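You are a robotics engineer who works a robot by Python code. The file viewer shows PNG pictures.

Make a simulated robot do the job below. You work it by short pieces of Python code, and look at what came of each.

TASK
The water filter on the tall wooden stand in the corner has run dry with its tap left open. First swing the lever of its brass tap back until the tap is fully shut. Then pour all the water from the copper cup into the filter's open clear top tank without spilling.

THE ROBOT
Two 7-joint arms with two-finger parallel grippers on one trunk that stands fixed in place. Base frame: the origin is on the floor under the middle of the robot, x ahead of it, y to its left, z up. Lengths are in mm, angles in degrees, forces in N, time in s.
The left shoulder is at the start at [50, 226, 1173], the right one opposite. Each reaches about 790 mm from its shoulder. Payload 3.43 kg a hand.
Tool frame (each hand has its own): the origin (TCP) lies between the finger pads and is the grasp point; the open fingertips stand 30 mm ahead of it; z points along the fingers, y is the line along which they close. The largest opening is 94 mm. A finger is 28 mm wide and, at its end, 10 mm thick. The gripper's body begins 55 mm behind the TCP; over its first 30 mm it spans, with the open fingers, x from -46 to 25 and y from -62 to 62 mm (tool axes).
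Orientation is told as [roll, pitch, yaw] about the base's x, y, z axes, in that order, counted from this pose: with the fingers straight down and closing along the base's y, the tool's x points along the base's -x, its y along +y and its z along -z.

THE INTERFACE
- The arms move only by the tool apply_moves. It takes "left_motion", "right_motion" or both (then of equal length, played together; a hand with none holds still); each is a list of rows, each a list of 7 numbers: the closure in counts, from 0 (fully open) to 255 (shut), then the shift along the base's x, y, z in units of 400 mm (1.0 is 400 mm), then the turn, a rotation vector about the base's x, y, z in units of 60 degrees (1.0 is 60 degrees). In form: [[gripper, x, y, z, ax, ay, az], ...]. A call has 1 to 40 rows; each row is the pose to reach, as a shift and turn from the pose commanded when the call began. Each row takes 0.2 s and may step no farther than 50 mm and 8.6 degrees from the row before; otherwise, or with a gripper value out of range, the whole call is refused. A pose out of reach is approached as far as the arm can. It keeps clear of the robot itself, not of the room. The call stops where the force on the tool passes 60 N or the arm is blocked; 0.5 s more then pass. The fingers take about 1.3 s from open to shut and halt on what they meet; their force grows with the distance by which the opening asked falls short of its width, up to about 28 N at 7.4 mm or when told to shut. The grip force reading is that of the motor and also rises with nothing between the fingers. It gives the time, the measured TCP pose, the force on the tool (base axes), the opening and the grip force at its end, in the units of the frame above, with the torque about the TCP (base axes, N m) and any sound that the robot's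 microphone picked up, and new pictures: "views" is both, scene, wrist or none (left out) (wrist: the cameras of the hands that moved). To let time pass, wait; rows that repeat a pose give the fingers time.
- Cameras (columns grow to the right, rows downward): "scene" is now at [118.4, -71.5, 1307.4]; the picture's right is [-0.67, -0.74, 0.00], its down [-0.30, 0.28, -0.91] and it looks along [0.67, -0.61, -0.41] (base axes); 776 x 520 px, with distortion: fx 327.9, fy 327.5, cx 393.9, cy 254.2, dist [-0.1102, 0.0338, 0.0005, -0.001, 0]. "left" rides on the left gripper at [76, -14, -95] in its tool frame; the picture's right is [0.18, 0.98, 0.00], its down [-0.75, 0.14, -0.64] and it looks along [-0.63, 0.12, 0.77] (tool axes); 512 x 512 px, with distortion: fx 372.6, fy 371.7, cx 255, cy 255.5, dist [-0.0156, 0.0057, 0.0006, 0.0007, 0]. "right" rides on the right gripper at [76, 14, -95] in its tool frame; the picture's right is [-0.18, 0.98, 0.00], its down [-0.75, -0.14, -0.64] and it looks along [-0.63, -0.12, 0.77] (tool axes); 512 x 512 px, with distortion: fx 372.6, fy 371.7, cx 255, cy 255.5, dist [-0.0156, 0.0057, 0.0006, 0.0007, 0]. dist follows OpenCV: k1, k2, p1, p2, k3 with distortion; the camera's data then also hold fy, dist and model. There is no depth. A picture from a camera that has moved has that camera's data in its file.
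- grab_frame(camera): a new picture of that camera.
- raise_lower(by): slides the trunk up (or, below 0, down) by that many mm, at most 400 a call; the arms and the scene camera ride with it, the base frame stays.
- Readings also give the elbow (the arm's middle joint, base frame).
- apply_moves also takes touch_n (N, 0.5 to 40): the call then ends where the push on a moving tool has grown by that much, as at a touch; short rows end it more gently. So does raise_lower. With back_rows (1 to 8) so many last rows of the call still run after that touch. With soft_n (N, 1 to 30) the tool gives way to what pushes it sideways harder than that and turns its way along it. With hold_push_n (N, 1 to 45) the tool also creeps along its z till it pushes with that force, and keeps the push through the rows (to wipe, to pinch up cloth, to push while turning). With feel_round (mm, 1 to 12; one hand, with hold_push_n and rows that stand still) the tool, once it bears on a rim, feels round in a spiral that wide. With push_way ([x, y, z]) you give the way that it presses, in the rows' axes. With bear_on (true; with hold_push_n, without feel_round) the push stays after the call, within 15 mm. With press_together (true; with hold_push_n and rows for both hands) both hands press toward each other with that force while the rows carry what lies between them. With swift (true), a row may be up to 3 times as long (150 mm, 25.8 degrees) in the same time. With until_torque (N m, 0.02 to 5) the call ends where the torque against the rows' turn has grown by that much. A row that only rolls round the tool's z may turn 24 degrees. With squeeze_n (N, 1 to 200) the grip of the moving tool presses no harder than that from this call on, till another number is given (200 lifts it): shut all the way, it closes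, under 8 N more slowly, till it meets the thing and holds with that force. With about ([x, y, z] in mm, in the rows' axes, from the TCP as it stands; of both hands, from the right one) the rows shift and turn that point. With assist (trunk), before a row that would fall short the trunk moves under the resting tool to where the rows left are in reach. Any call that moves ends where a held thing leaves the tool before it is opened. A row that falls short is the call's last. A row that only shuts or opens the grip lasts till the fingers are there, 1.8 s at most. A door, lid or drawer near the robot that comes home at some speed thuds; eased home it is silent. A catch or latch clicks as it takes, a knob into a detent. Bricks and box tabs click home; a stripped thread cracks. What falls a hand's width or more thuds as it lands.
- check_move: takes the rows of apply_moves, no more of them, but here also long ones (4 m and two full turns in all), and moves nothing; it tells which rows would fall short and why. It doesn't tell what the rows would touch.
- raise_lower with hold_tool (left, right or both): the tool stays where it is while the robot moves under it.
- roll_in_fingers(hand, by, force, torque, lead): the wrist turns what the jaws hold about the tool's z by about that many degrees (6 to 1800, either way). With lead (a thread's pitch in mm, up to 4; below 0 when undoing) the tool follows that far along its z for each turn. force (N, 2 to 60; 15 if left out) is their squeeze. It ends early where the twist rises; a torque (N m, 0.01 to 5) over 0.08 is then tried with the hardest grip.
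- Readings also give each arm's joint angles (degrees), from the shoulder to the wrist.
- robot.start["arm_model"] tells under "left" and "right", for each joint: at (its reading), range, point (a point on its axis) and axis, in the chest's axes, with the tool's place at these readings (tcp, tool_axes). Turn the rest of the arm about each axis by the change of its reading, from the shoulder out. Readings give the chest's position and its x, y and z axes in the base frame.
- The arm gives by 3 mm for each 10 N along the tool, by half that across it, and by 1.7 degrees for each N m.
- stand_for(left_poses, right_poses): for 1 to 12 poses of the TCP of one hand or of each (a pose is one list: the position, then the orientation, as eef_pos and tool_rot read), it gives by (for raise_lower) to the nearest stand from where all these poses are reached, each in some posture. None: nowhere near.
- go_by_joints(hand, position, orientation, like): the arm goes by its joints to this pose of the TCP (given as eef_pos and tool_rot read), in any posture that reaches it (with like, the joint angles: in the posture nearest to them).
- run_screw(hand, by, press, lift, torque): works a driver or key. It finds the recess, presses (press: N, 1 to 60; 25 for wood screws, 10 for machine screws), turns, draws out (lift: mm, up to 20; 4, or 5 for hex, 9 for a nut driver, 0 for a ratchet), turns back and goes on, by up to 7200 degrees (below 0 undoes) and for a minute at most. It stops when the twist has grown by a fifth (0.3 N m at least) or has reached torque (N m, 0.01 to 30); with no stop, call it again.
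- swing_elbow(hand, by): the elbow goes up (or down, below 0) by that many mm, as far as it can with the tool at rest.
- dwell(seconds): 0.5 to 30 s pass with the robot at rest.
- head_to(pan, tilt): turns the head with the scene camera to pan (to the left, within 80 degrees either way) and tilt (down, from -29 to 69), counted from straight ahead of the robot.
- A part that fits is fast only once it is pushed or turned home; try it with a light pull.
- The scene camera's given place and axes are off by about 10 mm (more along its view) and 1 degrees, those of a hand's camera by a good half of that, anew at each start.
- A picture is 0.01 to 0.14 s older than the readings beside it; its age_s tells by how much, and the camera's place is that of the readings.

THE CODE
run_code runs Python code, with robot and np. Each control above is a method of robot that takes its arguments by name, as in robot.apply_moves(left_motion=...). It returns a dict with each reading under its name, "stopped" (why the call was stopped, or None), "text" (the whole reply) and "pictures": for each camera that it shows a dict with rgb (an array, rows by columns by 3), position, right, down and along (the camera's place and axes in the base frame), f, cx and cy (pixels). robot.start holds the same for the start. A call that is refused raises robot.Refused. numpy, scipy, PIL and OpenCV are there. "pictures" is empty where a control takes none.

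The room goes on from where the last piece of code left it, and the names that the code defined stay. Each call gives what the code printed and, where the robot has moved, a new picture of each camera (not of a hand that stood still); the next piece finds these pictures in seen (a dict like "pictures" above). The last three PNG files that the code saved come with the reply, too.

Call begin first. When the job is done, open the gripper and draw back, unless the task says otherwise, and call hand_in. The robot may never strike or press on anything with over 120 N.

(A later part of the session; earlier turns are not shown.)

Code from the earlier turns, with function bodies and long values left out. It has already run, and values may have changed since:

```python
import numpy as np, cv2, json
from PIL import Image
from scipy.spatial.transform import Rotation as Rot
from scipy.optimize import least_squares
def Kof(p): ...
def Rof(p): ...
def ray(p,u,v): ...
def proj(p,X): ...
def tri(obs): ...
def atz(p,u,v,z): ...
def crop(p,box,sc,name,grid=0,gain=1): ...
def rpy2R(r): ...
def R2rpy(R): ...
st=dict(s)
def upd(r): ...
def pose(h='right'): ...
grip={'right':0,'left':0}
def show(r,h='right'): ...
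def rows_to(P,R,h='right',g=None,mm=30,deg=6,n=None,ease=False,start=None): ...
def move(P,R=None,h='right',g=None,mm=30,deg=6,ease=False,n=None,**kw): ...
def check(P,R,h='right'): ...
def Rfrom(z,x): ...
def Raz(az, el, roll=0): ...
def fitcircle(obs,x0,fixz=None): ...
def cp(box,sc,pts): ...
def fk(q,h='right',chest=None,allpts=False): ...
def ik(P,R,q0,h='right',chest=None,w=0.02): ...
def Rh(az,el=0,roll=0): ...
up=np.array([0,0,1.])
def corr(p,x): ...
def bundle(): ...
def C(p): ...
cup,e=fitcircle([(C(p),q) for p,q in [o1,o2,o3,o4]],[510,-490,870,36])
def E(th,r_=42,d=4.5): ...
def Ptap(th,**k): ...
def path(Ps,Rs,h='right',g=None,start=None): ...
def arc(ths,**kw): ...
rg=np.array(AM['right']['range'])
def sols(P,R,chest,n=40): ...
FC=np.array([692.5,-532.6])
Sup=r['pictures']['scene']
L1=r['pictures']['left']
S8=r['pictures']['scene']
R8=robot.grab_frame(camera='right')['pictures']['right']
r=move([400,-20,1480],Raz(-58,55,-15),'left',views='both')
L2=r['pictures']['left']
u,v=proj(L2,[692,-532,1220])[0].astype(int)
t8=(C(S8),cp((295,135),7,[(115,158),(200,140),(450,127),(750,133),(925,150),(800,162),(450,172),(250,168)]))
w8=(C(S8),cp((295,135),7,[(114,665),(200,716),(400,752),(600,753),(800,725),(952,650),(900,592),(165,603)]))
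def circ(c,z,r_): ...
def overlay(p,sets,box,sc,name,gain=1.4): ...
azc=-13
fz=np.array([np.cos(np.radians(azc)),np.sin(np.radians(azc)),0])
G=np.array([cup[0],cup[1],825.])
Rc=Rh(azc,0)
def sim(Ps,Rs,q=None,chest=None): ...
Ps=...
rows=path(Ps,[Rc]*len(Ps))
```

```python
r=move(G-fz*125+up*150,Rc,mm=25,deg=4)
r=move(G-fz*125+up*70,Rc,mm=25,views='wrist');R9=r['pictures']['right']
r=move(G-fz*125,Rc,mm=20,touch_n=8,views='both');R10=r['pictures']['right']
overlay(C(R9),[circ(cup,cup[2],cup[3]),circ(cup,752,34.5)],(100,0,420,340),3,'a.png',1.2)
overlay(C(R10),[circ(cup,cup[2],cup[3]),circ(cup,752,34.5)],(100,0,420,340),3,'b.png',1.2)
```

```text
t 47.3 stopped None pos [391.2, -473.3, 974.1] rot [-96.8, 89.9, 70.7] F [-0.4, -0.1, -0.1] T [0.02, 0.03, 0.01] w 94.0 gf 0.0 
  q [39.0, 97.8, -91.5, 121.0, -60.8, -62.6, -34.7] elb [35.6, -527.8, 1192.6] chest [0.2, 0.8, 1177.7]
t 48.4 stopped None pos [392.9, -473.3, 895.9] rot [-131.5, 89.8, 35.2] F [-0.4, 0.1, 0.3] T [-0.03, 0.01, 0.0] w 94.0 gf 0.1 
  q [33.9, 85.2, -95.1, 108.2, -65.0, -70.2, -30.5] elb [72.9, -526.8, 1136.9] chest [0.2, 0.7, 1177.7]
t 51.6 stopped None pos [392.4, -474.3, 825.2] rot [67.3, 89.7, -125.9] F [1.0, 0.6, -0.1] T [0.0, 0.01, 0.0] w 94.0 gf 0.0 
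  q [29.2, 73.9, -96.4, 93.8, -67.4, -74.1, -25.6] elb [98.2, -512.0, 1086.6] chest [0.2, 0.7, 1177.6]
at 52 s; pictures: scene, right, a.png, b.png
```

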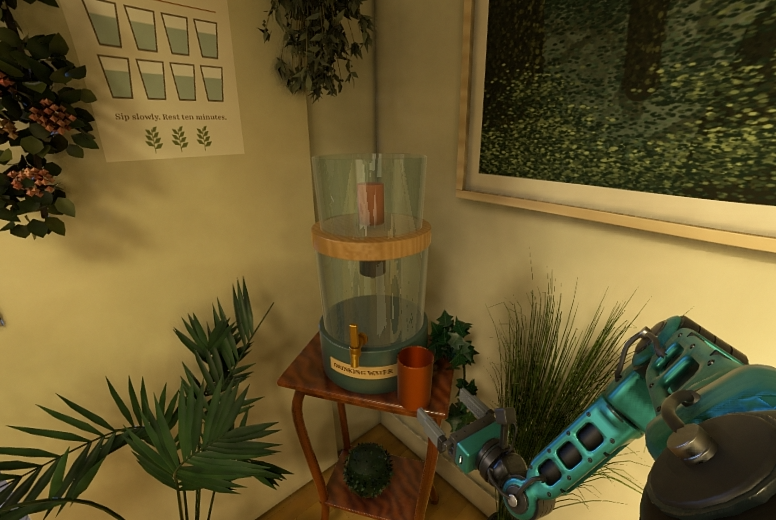

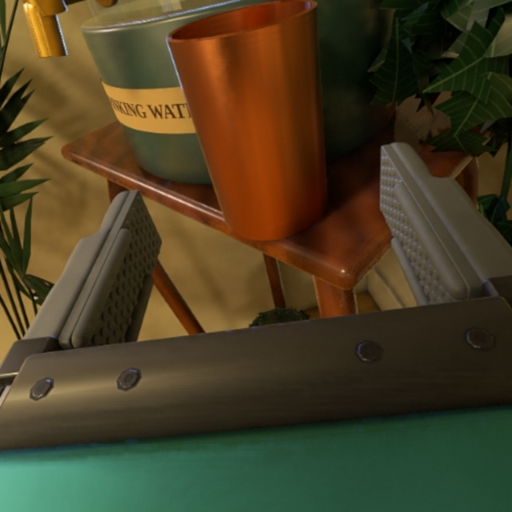

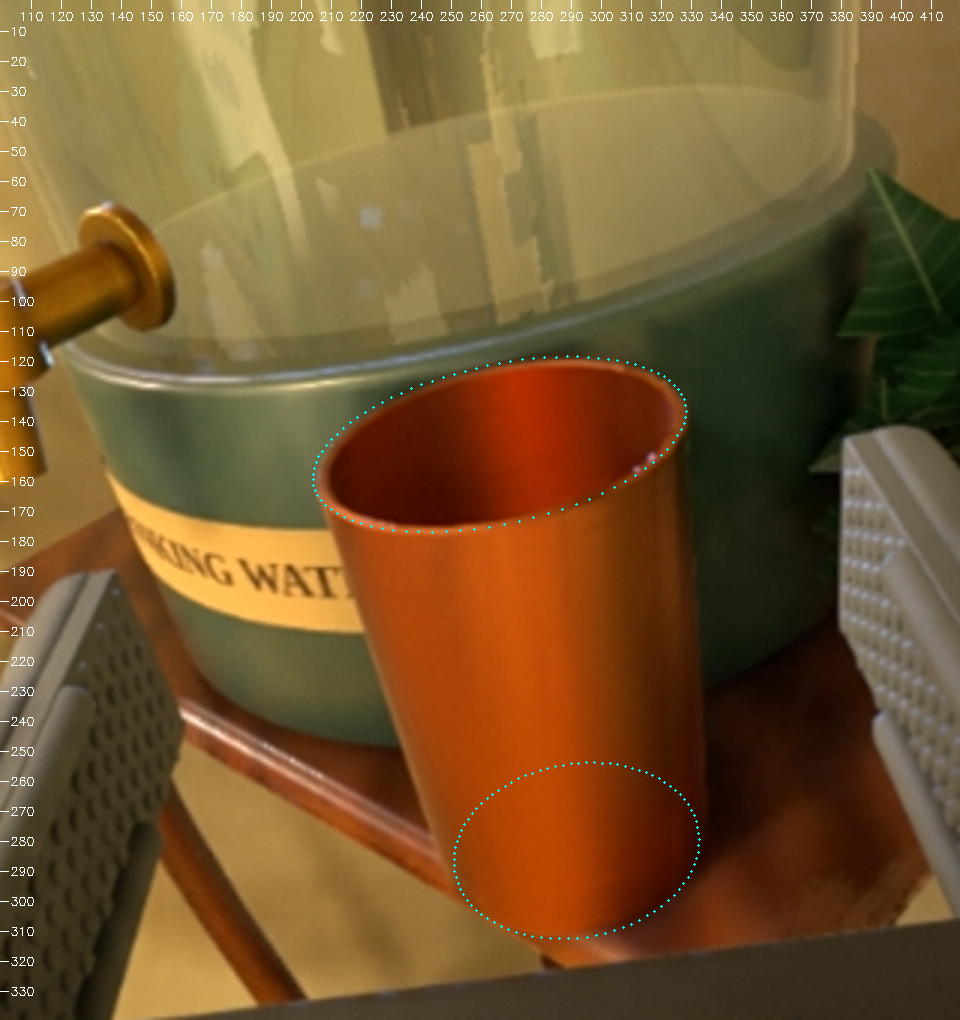

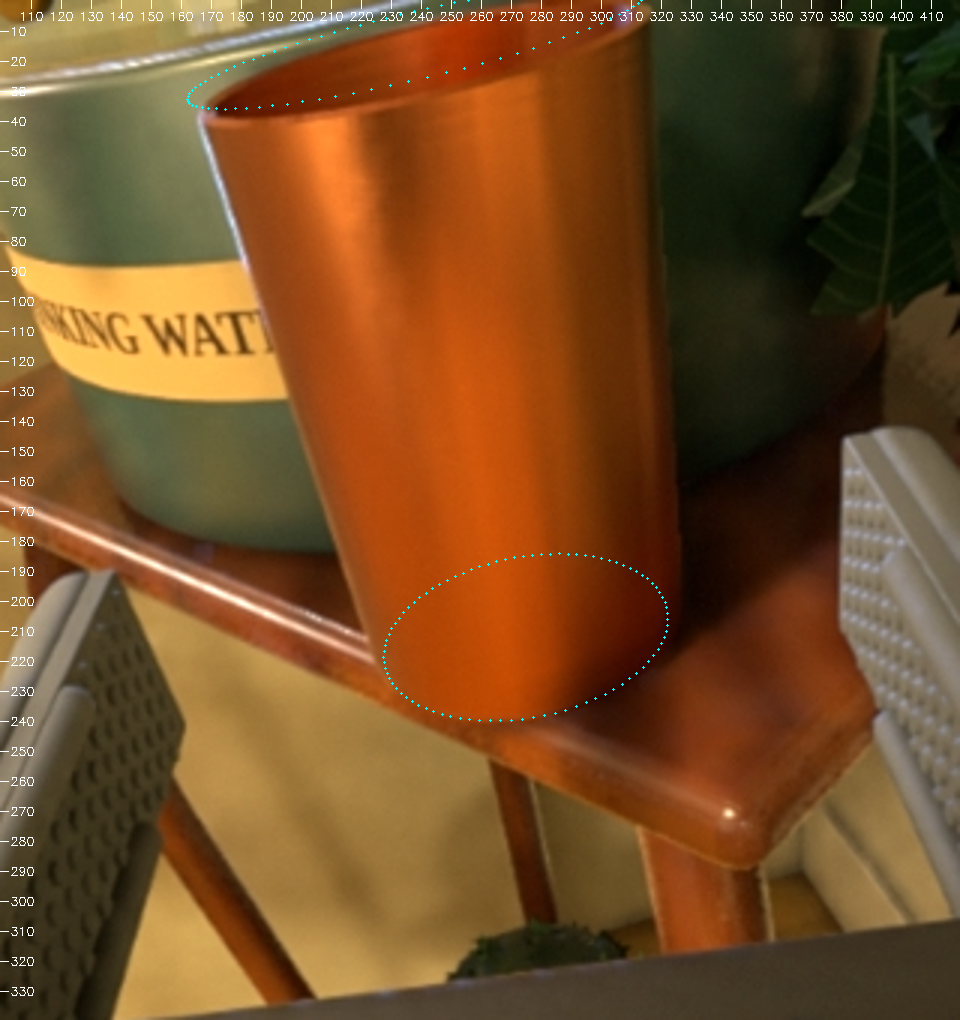

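```python
def ikel(P,R,q0,ez,chest=None):
    def f(q):
        p,r,pts=fk(q,'right',chest,True);return np.r_[p-P,Rot.from_matrix(r@R.T).as_rotvec(degrees=True)*3,.3*(pts[3][2]-ez),0.005*(q-q0)]
    return least_squares(f,q0,bounds=(rg[:,0],rg[:,1])).x
def dense(way,step=25):
    Ps=[];Rs=[]
    for (Pa,Ra),(Pb,Rb) in zip(way[:-1],way[1:]):
        rv=Rot.from_matrix(Rb@Ra.T).as_rotvec(degrees=True);n=int(np.ceil(max(np.linalg.norm(Pb-Pa)/step,np.linalg.norm(rv)/8)))
        for t in np.arange(1,n+1)/n: Ps.append(Pa+(Pb-Pa)*t);Rs.append(Rot.from_rotvec(rv*t,degrees=True).as_matrix()@Ra)
    return Ps,Rs
azp=-28
way=[(G,Rc),(G-fz*40+up*20,Rc),(np.array([490,-430,1000.]),Rh(azp)),(np.array([510,-410,1390.]),Rh(azp)),(np.array([660,-440,1390.]),Rh(azp)),(np.array([660,-440,1380.]),Rh(azp,0,120))]
Ps,Rs=dense(way,45)
for ez in (980,930):
    q=ikel(G,Rc,np.array(st['right_joint angles']),ez);print(ez,q)
    sim(Ps,Rs,q) if ez==930 else sim(Ps[::2],Rs[::2],q)
```

```text
980 [  3.1  50.9 -27.9  72.1 -95.5 -33.1 -25.6]
[ 475. -493.  845.] [ -9.  56. -23.  85. -87. -37. -33.] 0.0 [  42. -474. 1002.]
[ 483. -461.  922.] [ -8.  63. -23. 104. -54. -48. -63.] 0.0 [  50. -493. 1033.]
[ 490. -430. 1000.] [  2.  63. -23. 117. -36. -63. -85.] 0.0 [  72. -493. 1035.]
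[ 494. -426. 1087.] [ 10.  70. -19. 125. -19. -67. -95.] 0.0 [  87. -508. 1071.]
[ 499. -421. 1173.] [  25.   71.  -17.  127.   -3.  -72. -108.] 0.0 [ 112. -510. 1089.]
[ 503. -417. 1260.] [  45.   65.  -19.  124.    9.  -79. -124.] 0.0 [ 158. -498. 1098.]
[ 508. -412. 1347.] [  67.   57.  -23.  116.   15.  -86. -138.] 0.0 [ 216. -475. 1127.]
[ 548. -418. 1390.] [  78.   49.  -27.  103.   13.  -83. -144.] 0.0 [ 254. -449. 1152.]
[ 622. -432. 1390.] [  82.   42.  -31.   84.    9.  -71. -146.] 0.0 [ 283. -421. 1163.]
[ 660. -440. 1389.] [  85.   37.  -31.   72.    6.  -64. -141.] 0.0 [ 300. -399. 1171.]
[ 660. -440. 1388.] [  83.   34.  -26.   73.    3.  -64. -129.] 0.0 [ 306. -389. 1163.]
[ 660. -440. 1387.] [  81.   32.  -21.   73.    0.  -64. -117.] 0.0 [ 312. -379. 1155.]
[ 660. -440. 1386.] [  80.   29.  -16.   73.   -2.  -64. -106.] 0.0 [ 318. -367. 1148.]
[ 660. -440. 1384.] [ 79.  26. -11.  73.  -5. -64. -94.] 0.0 [ 324. -353. 1142.]
[ 660. -440. 1383.] [ 78.  22.  -6.  73.  -8. -63. -83.] 0.0 [ 330. -339. 1138.]
[ 660. -440. 1382.] [ 77.  19.  -1.  74. -11. -63. -72.] 0.0 [ 335. -324. 1134.]
[ 660. -440. 1381.] [ 77.  16.   3.  74. -14. -62. -61.] 0.0 [ 340. -307. 1132.]
930 [  -2.4   35.7   -1.7   72.1 -130.9  -18.1  -10.9]
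[ 475. -493.  845.] [ -13.   33.    8.   85. -130.  -13.  -15.] 0.0 [  13. -392.  926.]
[ 479. -477.  884.] [-15.  39.   2.  95. -77. -20. -63.] 0.1 [   9. -418.  946.]
[ 483. -461.  922.] [-14.  46.  -2. 104. -56. -33. -80.] 0.0 [  17. -441.  966.]
[ 486. -446.  961.] [-11.  48.  -5. 112. -44. -43. -90.] 0.0 [  31. -451.  974.]
[ 490. -430. 1000.] [  -6.   49.   -7.  117.  -37.  -53. -100.] 0.0 [  50. -452.  974.]
[ 492. -428. 1043.] [  -2.   53.   -6.  122.  -28.  -58. -105.] 0.0 [  64. -465.  991.]
[ 494. -426. 1087.] [   3.   56.   -5.  125.  -20.  -62. -110.] 0.0 [  79. -476. 1008.]
[ 497. -423. 1130.] [  10.   59.   -5.  127.  -12.  -67. -115.] 0.0 [  98. -484. 1025.]
[ 499. -421. 1173.] [  19.   60.   -7.  127.   -5.  -71. -120.] 0.0 [ 119. -487. 1040.]
[ 501. -419. 1217.] [  30.   60.   -9.  127.    2.  -75. -126.] 0.0 [ 144. -487. 1054.]
[ 503. -417. 1260.] [  41.   58.  -11.  124.    7.  -80. -132.] 0.0 [ 173. -482. 1069.]
[ 506. -414. 1303.] [  53.   56.  -14.  121.   10.  -84. -137.] 0.0 [ 202. -473. 1087.]
[ 508. -412. 1347.] [  64.   52.  -17.  116.   12.  -88. -143.] 0.0 [ 230. -461. 1111.]
[ 510. -410. 1390.] [  74.   49.  -20.  111.   13.  -90. -148.] 0.0 [ 254. -448. 1139.]
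[ 548. -418. 1390.] [  76.   46.  -22.  103.   10.  -84. -148.] 0.0 [ 265. -437. 1141.]
[ 585. -425. 1390.] [  78.   43.  -25.   94.    8.  -78. -149.] 0.0 [ 278. -425. 1146.]
[ 622. -432. 1390.] [  80.   39.  -27.   84.    6.  -71. -149.] 0.0 [ 290. -411. 1155.]
[ 660. -440. 1390.] [  84.   36.  -28.   72.    4.  -64. -150.] 0.0 [ 303. -394. 1168.]
[ 660. -440. 1389.] [  83.   34.  -26.   72.    3.  -64. -144.] 0.0 [ 306. -389. 1164.]
[ 660. -440. 1389.] [  82.   33.  -23.   73.    2.  -64. -138.] 0.0 [ 309. -384. 1160.]
[ 660. -440. 1388.] [  81.   32.  -21.   73.    0.  -64. -132.] 0.0 [ 312. -378. 1156.]
[ 660. -440. 1388.] [  81.   30.  -19.   73.   -1.  -64. -127.] 0.0 [ 315. -373. 1153.]
[ 660. -440. 1387.] [  80.   29.  -16.   73.   -2.  -64. -121.] 0.0 [ 318. -366. 1150.]
[ 660. -440. 1386.] [  79.   27.  -14.   73.   -4.  -64. -115.] 0.0 [ 321. -360. 1146.]
[ 660. -440. 1386.] [  79.   26.  -11.   73.   -5.  -64. -109.] 0.0 [ 324. -353. 1144.]
[ 660. -440. 1385.] [  78.   24.   -9.   73.   -6.  -64. -104.] 0.0 [ 327. -346. 1141.]
[ 660. -440. 1384.] [ 78.  22.  -6.  73.  -8. -63. -98.] 0.0 [ 330. -339. 1139.]
[ 660. -440. 1384.] [ 78.  21.  -4.  73.  -9. -63. -93.] 0.0 [ 332. -331. 1137.]
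[ 660. -440. 1383.] [ 78.  19.  -1.  73. -11. -63. -87.] 0.0 [ 335. -324. 1135.]
[ 660. -440. 1382.] [ 77.  17.   1.  73. -12. -63. -81.] 0.0 [ 338. -316. 1134.]
[ 660. -440. 1382.] [ 77.  16.   3.  74. -14. -62. -76.] 0.0 [ 340. -308. 1133.]
[ 660. -440. 1381.] [ 77.  14.   6.  74. -15. -62. -70.] 0.0 [ 342. -300. 1133.]
[ 660. -440. 1381.] [ 78.  12.   8.  74. -17. -61. -65.] 0.0 [ 344. -291. 1133.]
[ 660. -440. 1380.] [ 78.  10.  11.  74. -18. -61. -59.] 0.0 [ 346. -283. 1133.]
at 52 s; pictures: none, as the robot has not moved
```

```python
r=upd(robot.swing_elbow(hand='right',by=-70));show(r)
G=np.array([515.0,-502.8,824.])
r=move(G-fz*60,Rc,mm=12,touch_n=3,views='wrist');R11=r['pictures']['right']
overlay(C(R11),[circ(G,873,39),circ(G,824,38),circ(G,752,36.5)],(60,0,460,340),2.5,'a.png',1.2)
```

```text
t 54.0 stopped None pos [392.3, -474.2, 825.1] rot [49.1, 89.7, -144.1] F [-0.6, -0.8, -0.7] T [0.02, 0.0, -0.01] w 94.0 gf 0.1 
  q [-27.4, 56.8, -16.6, 93.8, -90.5, -46.3, -31.8] elb [-10.9, -476.0, 1018.5] chest [0.4, 0.6, 1178.2]
t 57.1 stopped None pos [457.5, -489.2, 823.5] rot [-118.2, 89.8, 49.1] F [0.2, 0.4, -0.1] T [-0.04, 0.01, 0.0] w 94.0 gf 0.2 
  q [-11.8, 53.4, -21.0, 83.2, -93.5, -38.0, -28.6] elb [29.7, -464.5, 990.5] chest [0.3, 0.7, 1178.2]
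at 57 s; pictures: scene, right, a.png
```

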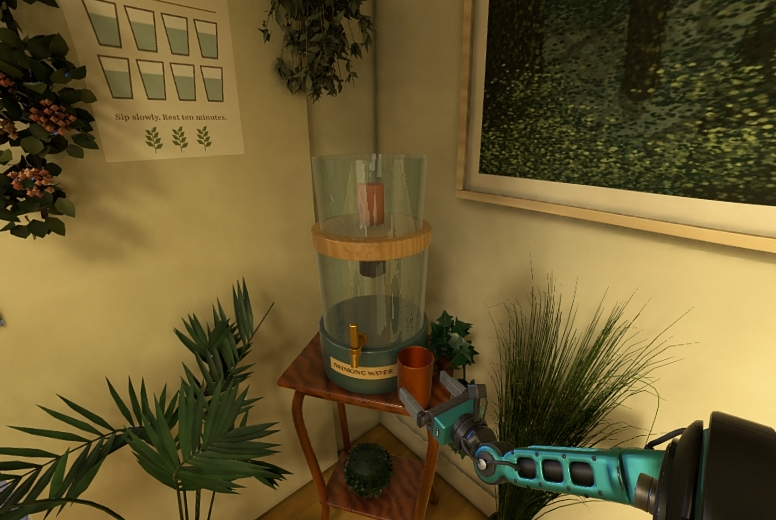

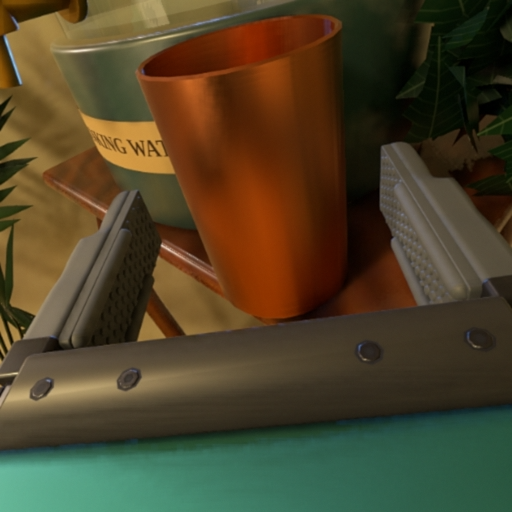

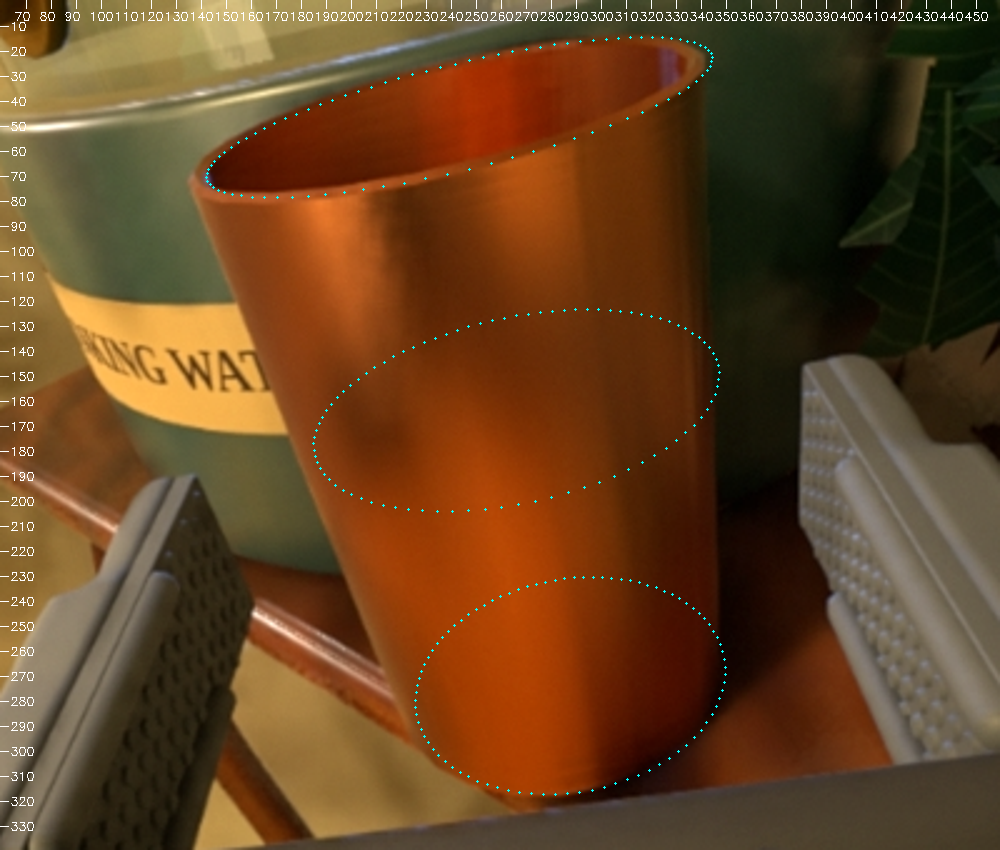

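```python
G=np.array([514.8,-501.2,824.])
r=move(G,Rc,mm=8,touch_n=3,views='both');R12=r['pictures']['right']
r=upd(robot.dwell(seconds=1.0));show(r);F0=np.array(r['right_wrist_force']);T0=np.array(r['right_torque'])
overlay(C(R12),[circ(G,873,39),circ(G,824,38)],(0,0,512,360),2,'a.png',1.2)
```

```text
t 60.0 stopped None pos [513.6, -500.3, 823.0] rot [65.0, 89.7, -128.2] F [-0.1, 0.2, 0.2] T [0.0, -0.01, 0.0] w 94.0 gf 0.1 
  q [2.2, 49.3, -25.3, 72.0, -97.4, -31.8, -26.0] elb [75.0, -447.7, 973.0] chest [0.2, 0.7, 1178.2]
t 61.0 stopped None pos [513.5, -500.4, 823.1] rot [66.9, 89.8, -126.5] F [-0.1, -0.1, 0.3] T [-0.03, -0.01, 0.04] w 94.0 gf 0.1 
  q [2.1, 49.4, -25.3, 72.0, -97.4, -31.9, -26.0] elb [75.0, -447.7, 973.0] chest [0.3, 0.7, 1178.2]
at 61 s; pictures: scene, right, a.png
```

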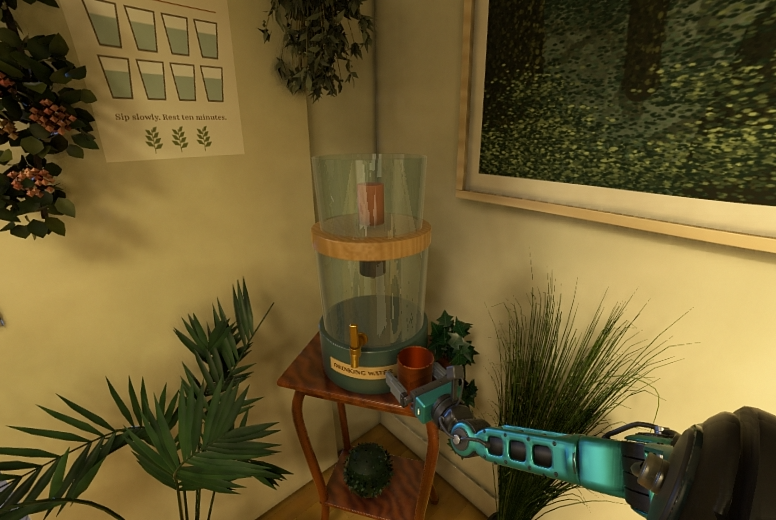

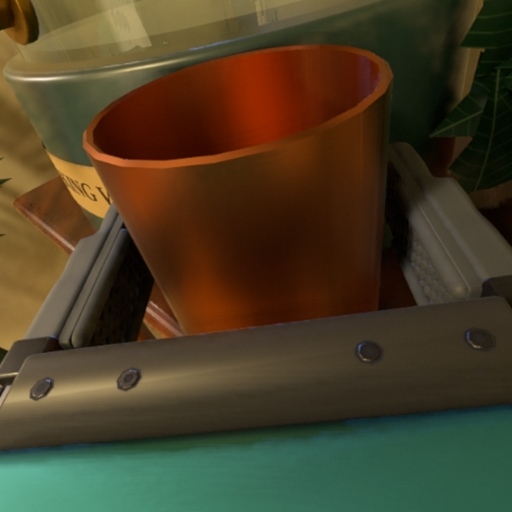

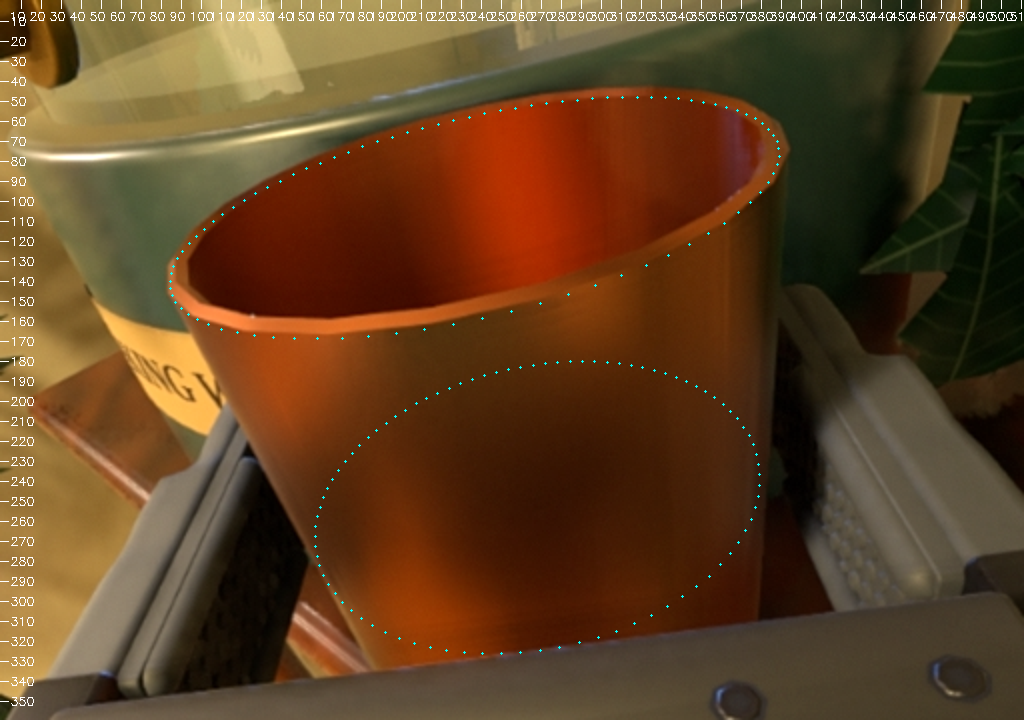

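```python
rows=[[g,0,0,0,0,0,0] for g in (15,25,35,42,50,58,66,75,85,95,95,95)]
r=upd(robot.apply_moves(right_motion=rows,views='both'));grip['right']=95;show(r);R13=r['pictures']['right']
Pg0,Rg0=pose()
```

```text
t 63.7 stopped None pos [513.5, -500.6, 823.2] rot [70.3, 89.7, -122.9] F [-0.3, 0.1, -0.6] T [-0.02, -0.01, 0.0] w 81.3 gf 27.6 
  q [2.1, 49.4, -25.2, 72.0, -97.4, -31.9, -26.0] elb [75.0, -447.7, 973.0] chest [0.3, 0.7, 1178.2]
at 64 s; pictures: scene, right
```

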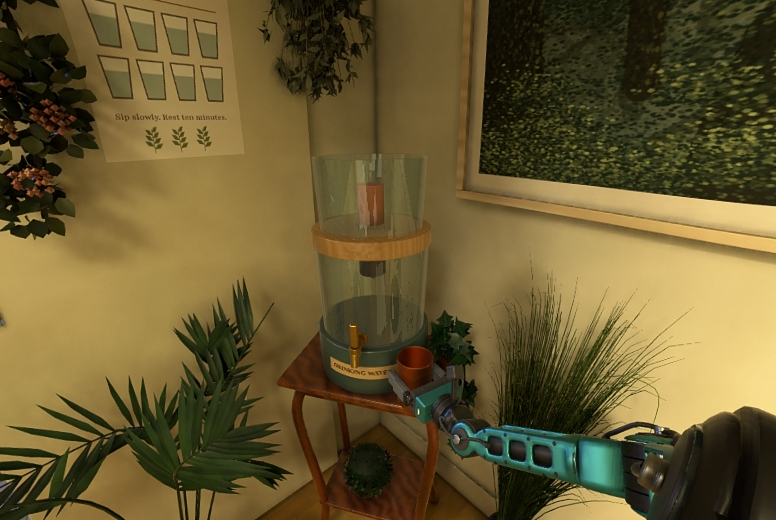

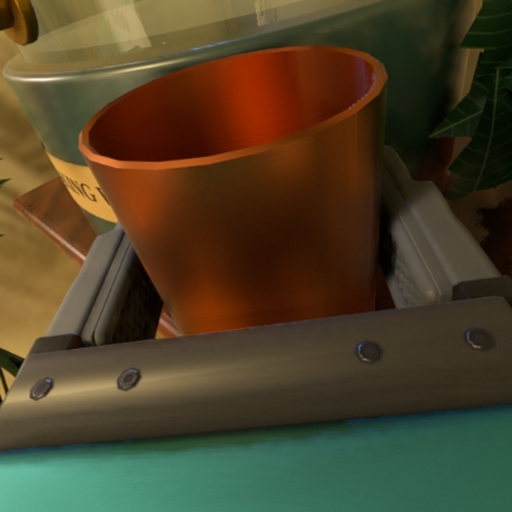

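```python
r=move(Pg0+up*14-fz*4,Rc,mm=4,ease=True)
r=move(Pg0+up*30-fz*50,Rc,mm=10,ease=True,views='both');R14=r['pictures']['right']
r=upd(robot.dwell(seconds=3));show(r);Ffull=np.array(r['right_wrist_force']);Tfull=np.array(r['right_torque'])
```

```text
t 65.1 stopped None pos [510.1, -501.5, 836.0] rot [-72.2, 89.7, 95.1] F [0.3, 0.1, -2.8] T [0.0, -0.04, -0.01] w 81.3 gf 27.3 
  q [-0.4, 51.0, -23.1, 76.1, -94.4, -31.0, -28.5] elb [68.0, -458.6, 979.1] chest [0.5, 0.4, 1178.2]
t 67.1 stopped None pos [463.7, -487.5, 854.7] rot [156.7, 89.9, -36.3] F [-0.3, 0.0, -3.7] T [0.02, 0.0, -0.05] w 81.3 gf 27.8 
  q [-14.1, 55.5, -16.3, 89.3, -86.0, -35.4, -36.4] elb [25.3, -474.9, 1003.6] chest [0.5, 0.4, 1178.2]
t 70.1 stopped None pos [463.7, -487.5, 854.4] rot [155.4, 89.8, -37.8] F [-0.1, -0.3, -3.8] T [0.01, -0.01, 0.0] w 81.3 gf 27.4 
  q [-14.1, 55.4, -16.3, 89.3, -86.0, -35.4, -36.4] elb [27.9, -472.7, 999.7] chest [0.5, 0.5, 1178.2]
at 70 s; pictures: scene, right
```

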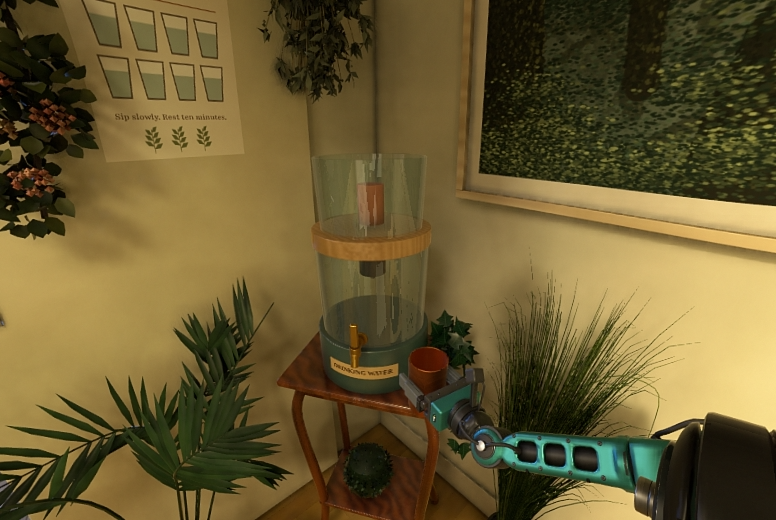

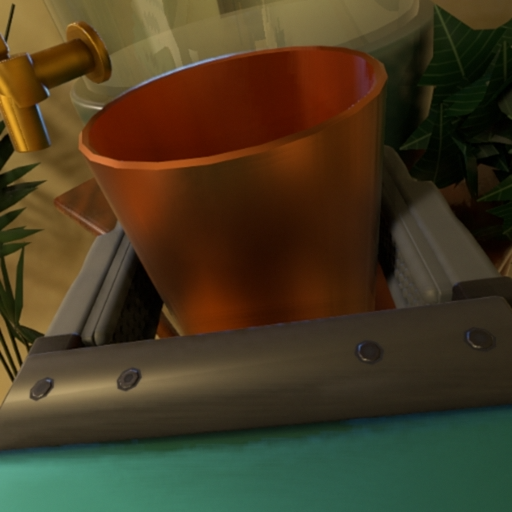

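```python
Rp=Rh(azp)
fp=Rp[:,2].copy();lp=-Rp[:,1]
print(fp,lp)
r=move([470,-455,1060],Rh(-23),mm=20,ease=True)
r=move([500,-420,1395],Rp,mm=22,ease=True,views='both');R15=r['pictures']['right'];S15=r['pictures']['scene']
L15=robot.grab_frame(camera='left')['pictures']['left']
overlay(C(R15),[circ(FC,1284,124),circ(FC,1219,30)],(0,0,512,360),2,'a.png',1.3)
```

```text
[ 0.9 -0.5  0. ] [ 0.5  0.9 -0. ]
t 73.8 stopped None pos [471.0, -455.3, 1060.1] rot [43.4, 89.8, -159.6] F [-0.8, 0.0, -3.2] T [0.01, -0.02, 0.0] w 81.3 gf 27.8 
  q [-24.6, 78.3, 5.6, 124.5, -26.2, -56.5, -78.8] elb [42.4, -523.8, 1116.2] chest [0.5, 0.5, 1178.2]
t 78.9 stopped None pos [499.4, -420.2, 1394.4] rot [0.6, 89.9, 152.5] F [0.8, 1.1, -2.2] T [0.01, 0.03, 0.01] w 81.3 gf 27.6 
  q [-11.0, 117.4, 38.9, 111.1, 40.9, -65.5, -103.3] elb [92.5, -489.9, 1323.3] chest [0.5, 0.6, 1177.8]
at 79 s; pictures: scene, right, a.png
```

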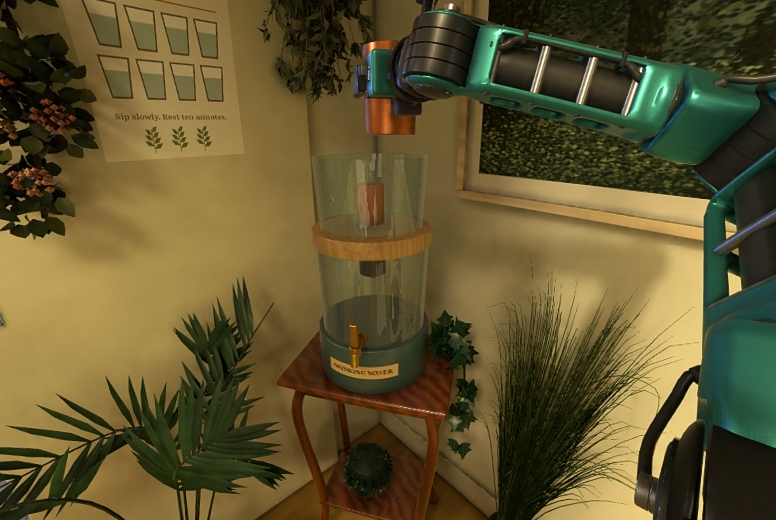

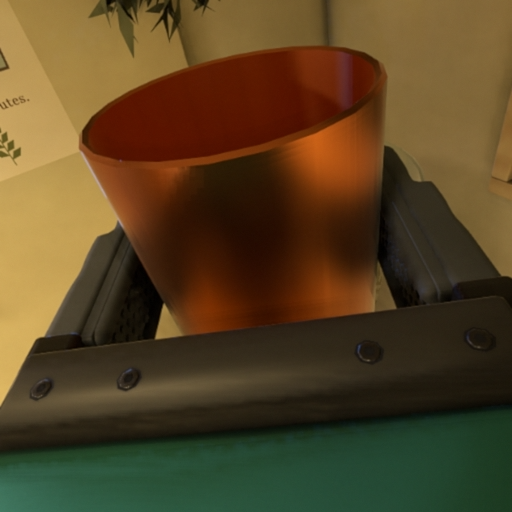

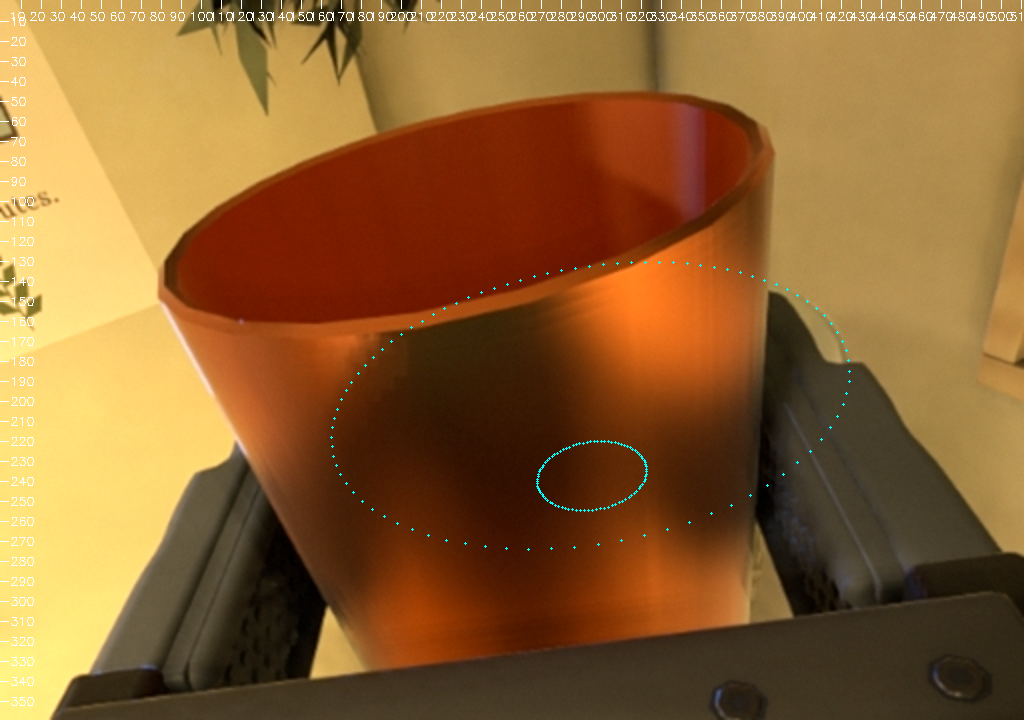

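```python
r=upd(robot.dwell(seconds=3));show(r)
LIP=np.array([50.,40.,1.])  # tool frame
th=np.radians(np.arange(0,360,10))
cloud=[[x,41*np.cos(t),41*np.sin(t)] for x in np.arange(-74,52,5) for t in th]
cloud+=[[x,y,z] for x in (-14,0,14) for y in (-62,-50,50,62) for z in np.arange(-55,31,10)]
cloud+=[[x,y,z] for x in np.linspace(-46,25,6) for y in np.linspace(-64,64,9) for z in np.arange(-125,-54,10)]
cloud+=[[76+a,14+b,-95+c] for a in (-24,0,24) for b in (-24,0,24) for c in (-24,0,24)]
cloud+=[[48*np.cos(t),48*np.sin(t),z] for t in th for z in np.arange(-230,-120,15)]
cloud=np.array(cloud)
def clear(P,R):
    X=P+cloud@R.T;rr=np.linalg.norm(X[:,:2]-FC,axis=1)
    d=np.hypot(rr-123,np.maximum(X[:,2]-1284,0));return d.min()
def Ppour(t,hz,a=-52,b=32):
    R=Rh(azp,0,t);lip=np.r_[FC,1284+hz]+a*fp+b*lp
    return lip-R@LIP,R
for t in range(0,141,10):
    h=next(h for h in range(0,200,2) if clear(*Ppour(t,h))>=18 and clear(*Ppour(t,h+6))>=18);print(t,h,end=' | ')
def hsch(t): return np.interp(t,[0,20,40,50,60,70,80,90,100,130],[152,142,116,98,78,60,48,44,42,42])
ts=np.arange(0,131,10)
print([round(clear(*Ppour(t,hsch(t)))) for t in ts])
Ps,Rs=zip(*[Ppour(t,hsch(t)) for t in ts])
P1,R1_=dense([pose(),(Ps[0],Rs[0])],40)
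sim(list(P1)+list(Ps),list(R1_)+list(Rs))
print(robot.check_move(right_motion=path(Ps,Rs))['text'])
```

```text
t 81.9 stopped None pos [499.8, -420.6, 1394.5] rot [-3.0, 89.9, 149.1] F [0.5, -0.9, -3.7] T [-0.02, -0.01, -0.03] w 81.3 gf 27.9 
  q [-11.1, 117.4, 38.8, 111.0, 40.9, -65.5, -103.3] elb [92.5, -489.9, 1323.3] chest [0.5, 0.5, 1177.8]
0 142 | 10 136 | 20 130 | 30 124 | 40 114 | 50 94 | 60 70 | 70 62 | 80 52 | 90 42 | 100 38 | 110 34 | 120 42 | 130 50 | 140 56 | [28, 29, 30, 23, 20, 22, 24, 17, 16, 20, 23, 27, 19, 11]
[ 536. -425. 1393.] [ -17.  122.   39.  104.   39.  -61. -100.] 0.0 [ 115. -477. 1336.]
[ 572. -430. 1391.] [-23. 126.  40.  96.  39. -56. -98.] 0.0 [ 139. -463. 1346.]
[ 608. -435. 1389.] [-29. 131.  41.  88.  39. -52. -97.] 0.0 [ 166. -447. 1352.]
[ 644. -439. 1388.] [-35. 135.  42.  78.  40. -47. -96.] 0.0 [ 194. -429. 1353.]
[ 680. -444. 1386.] [-42. 141.  43.  66.  42. -42. -97.] 0.0 [ 224. -407. 1350.]
[ 680. -444. 1386.] [-42. 141.  43.  66.  42. -42. -97.] 0.0 [ 224. -407. 1350.]
[ 683. -437. 1389.] [-44. 141.  46.  65.  42. -43. -89.] 0.0 [ 230. -405. 1346.]
[ 686. -431. 1393.] [-45. 141.  50.  64.  42. -44. -81.] 0.0 [ 235. -403. 1343.]
[ 689. -427. 1390.] [-47. 141.  52.  64.  40. -45. -71.] 0.0 [ 238. -403. 1338.]
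[ 690. -424. 1387.] [-48. 141.  55.  64.  39. -46. -62.] 0.0 [ 242. -405. 1332.]
[ 691. -423. 1381.] [-50. 140.  58.  65.  37. -47. -52.] 0.0 [ 243. -409. 1325.]
[ 690. -424. 1372.] [-52. 138.  61.  66.  34. -48. -42.] 0.0 [ 244. -414. 1317.]
[ 689. -426. 1364.] [-54. 137.  63.  68.  32. -49. -32.] 0.0 [ 244. -420. 1309.]
[ 687. -430. 1363.] [-55. 135.  66.  68.  31. -50. -24.] 0.0 [ 244. -425. 1302.]
[ 684. -435. 1368.] [-56. 135.  69.  68.  31. -50. -16.] 0.0 [ 242. -429. 1298.]
[ 681. -442. 1374.] [-57. 133.  72.  68.  31. -50.  -9.] 0.0 [ 240. -432. 1295.]
[ 676. -450. 1381.] [-57. 132.  75.  68.  31. -50.  -2.] 0.0 [ 238. -436. 1291.]
[ 672. -459. 1386.] [-58. 131.  77.  68.  32. -50.   5.] 0.0 [ 235. -441. 1287.]
[ 667. -468. 1389.] [-59. 130.  80.  68.  32. -49.  13.] 0.0 [ 232. -446. 1282.]
every row is in reach
at 82 s; pictures: scene, right
```

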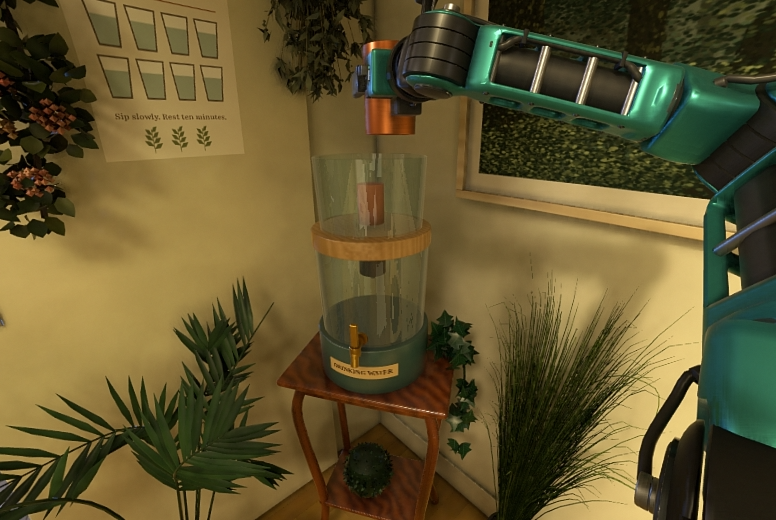

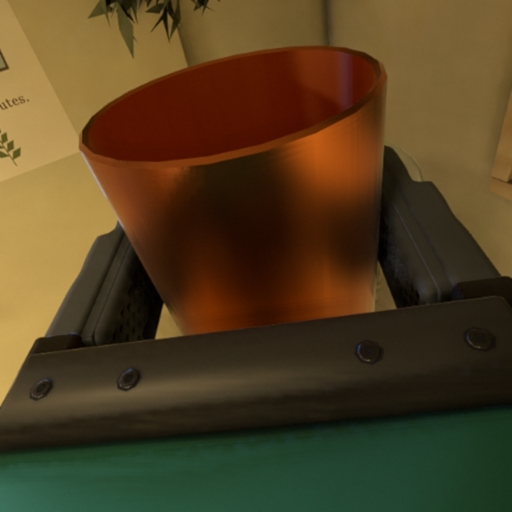

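```python
print(tri([(C(S8),317,98),(C(R15),132,52),(L2,207,302)]))
q=np.array(st['right_joint angles']);ch=np.array(st['chest position'])
P,R=pose()
for d in (10,20,30,40,50): q=ik(P,R,q,chest=ch+[0,0,d])[0]
q=sim(list(P1)+list(Ps)[::2],list(R1_)+list(Rs)[::2],q,chest=ch+[0,0,50])
```

```text
(array([ 800.4, -460.7, 1411.9]), [13.8, 9.3, 5.1])
[ 536. -425. 1393.] [-20. 118.  37. 110.  31. -63. -94.] 0.0 [ 117. -489. 1365.]
[ 572. -430. 1391.] [-26. 123.  38. 102.  30. -58. -91.] 0.0 [ 141. -474. 1377.]
[ 608. -435. 1389.] [-32. 128.  39.  94.  30. -54. -89.] 0.0 [ 168. -458. 1385.]
[ 644. -439. 1388.] [-38. 132.  41.  84.  31. -49. -87.] 0.0 [ 195. -440. 1387.]
[ 680. -444. 1386.] [-44. 138.  42.  73.  32. -44. -87.] 0.0 [ 224. -420. 1385.]
[ 680. -444. 1386.] [-44. 138.  42.  73.  32. -44. -87.] 0.0 [ 224. -420. 1385.]
[ 686. -431. 1393.] [-48. 138.  49.  71.  33. -46. -71.] 0.0 [ 234. -417. 1377.]
[ 690. -424. 1387.] [-52. 137.  55.  71.  30. -48. -54.] 0.0 [ 241. -420. 1364.]
[ 690. -424. 1372.] [-56. 135.  61.  73.  26. -50. -34.] 0.0 [ 244. -428. 1346.]
[ 687. -430. 1363.] [-60. 132.  66.  74.  23. -51. -16.] 0.0 [ 243. -438. 1330.]
[ 681. -442. 1374.] [-62. 130.  72.  74.  23. -51.  -2.] 0.0 [ 238. -446. 1322.]
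[ 672. -459. 1386.] [-63. 127.  78.  74.  24. -51.  13.] 0.0 [ 231. -455. 1314.]
at 82 s; pictures: none, as the robot has not moved
```

```python
for Rl in (Raz(-60,35,-15),Raz(-62,35,-10),Raz(-65,40,-20)):
    print(ik([450,-30,1470],Rl,st['left_joint angles'],'left'))
r=move([450,-30,1470],Raz(-60,35,-18),'left',views='wrist');L3=r['pictures']['left']
crop(L3,(100,120,330,330),4.5,'a.png',10,1.6)
crop(Sup,(260,60,400,290),4.5,'b.png',10,1.8)
crop(R15,(60,0,260,100),4.5,'c.png',10,1.6)
```

```text
(array([ 134.2,   17.4,  -76.7,   64. ,  -59.5,   73.5, -161.7]), 0.0, array([ 259.3,  298.2, 1387.4]))
(array([ 133.2,   17.1,  -75.3,   63. ,  -59. ,   74.4, -168.9]), 0.0, array([ 263. ,  296.9, 1384.1]))
(array([ 134.6,   13.2,  -76.6,   54.9,  -55.2,   81.2, -164.9]), 0.0, array([ 261.1,  276.6, 1391.8]))
t 83.2 stopped None pos [449.5, -29.8, 1469.1] rot [-23.8, -51.1, -30.5] F [-0.2, 0.4, 0.4] T [-0.01, 0.02, 0.01] w 93.8 gf 0.0 
  q [135.5, 17.7, -79.0, 64.1, -57.4, 72.6, -159.3] elb [256.8, 298.8, 1393.8] chest [0.4, -1.1, 1177.5]
at 83 s; pictures: scene, right, left, a.png, b.png, c.png
```

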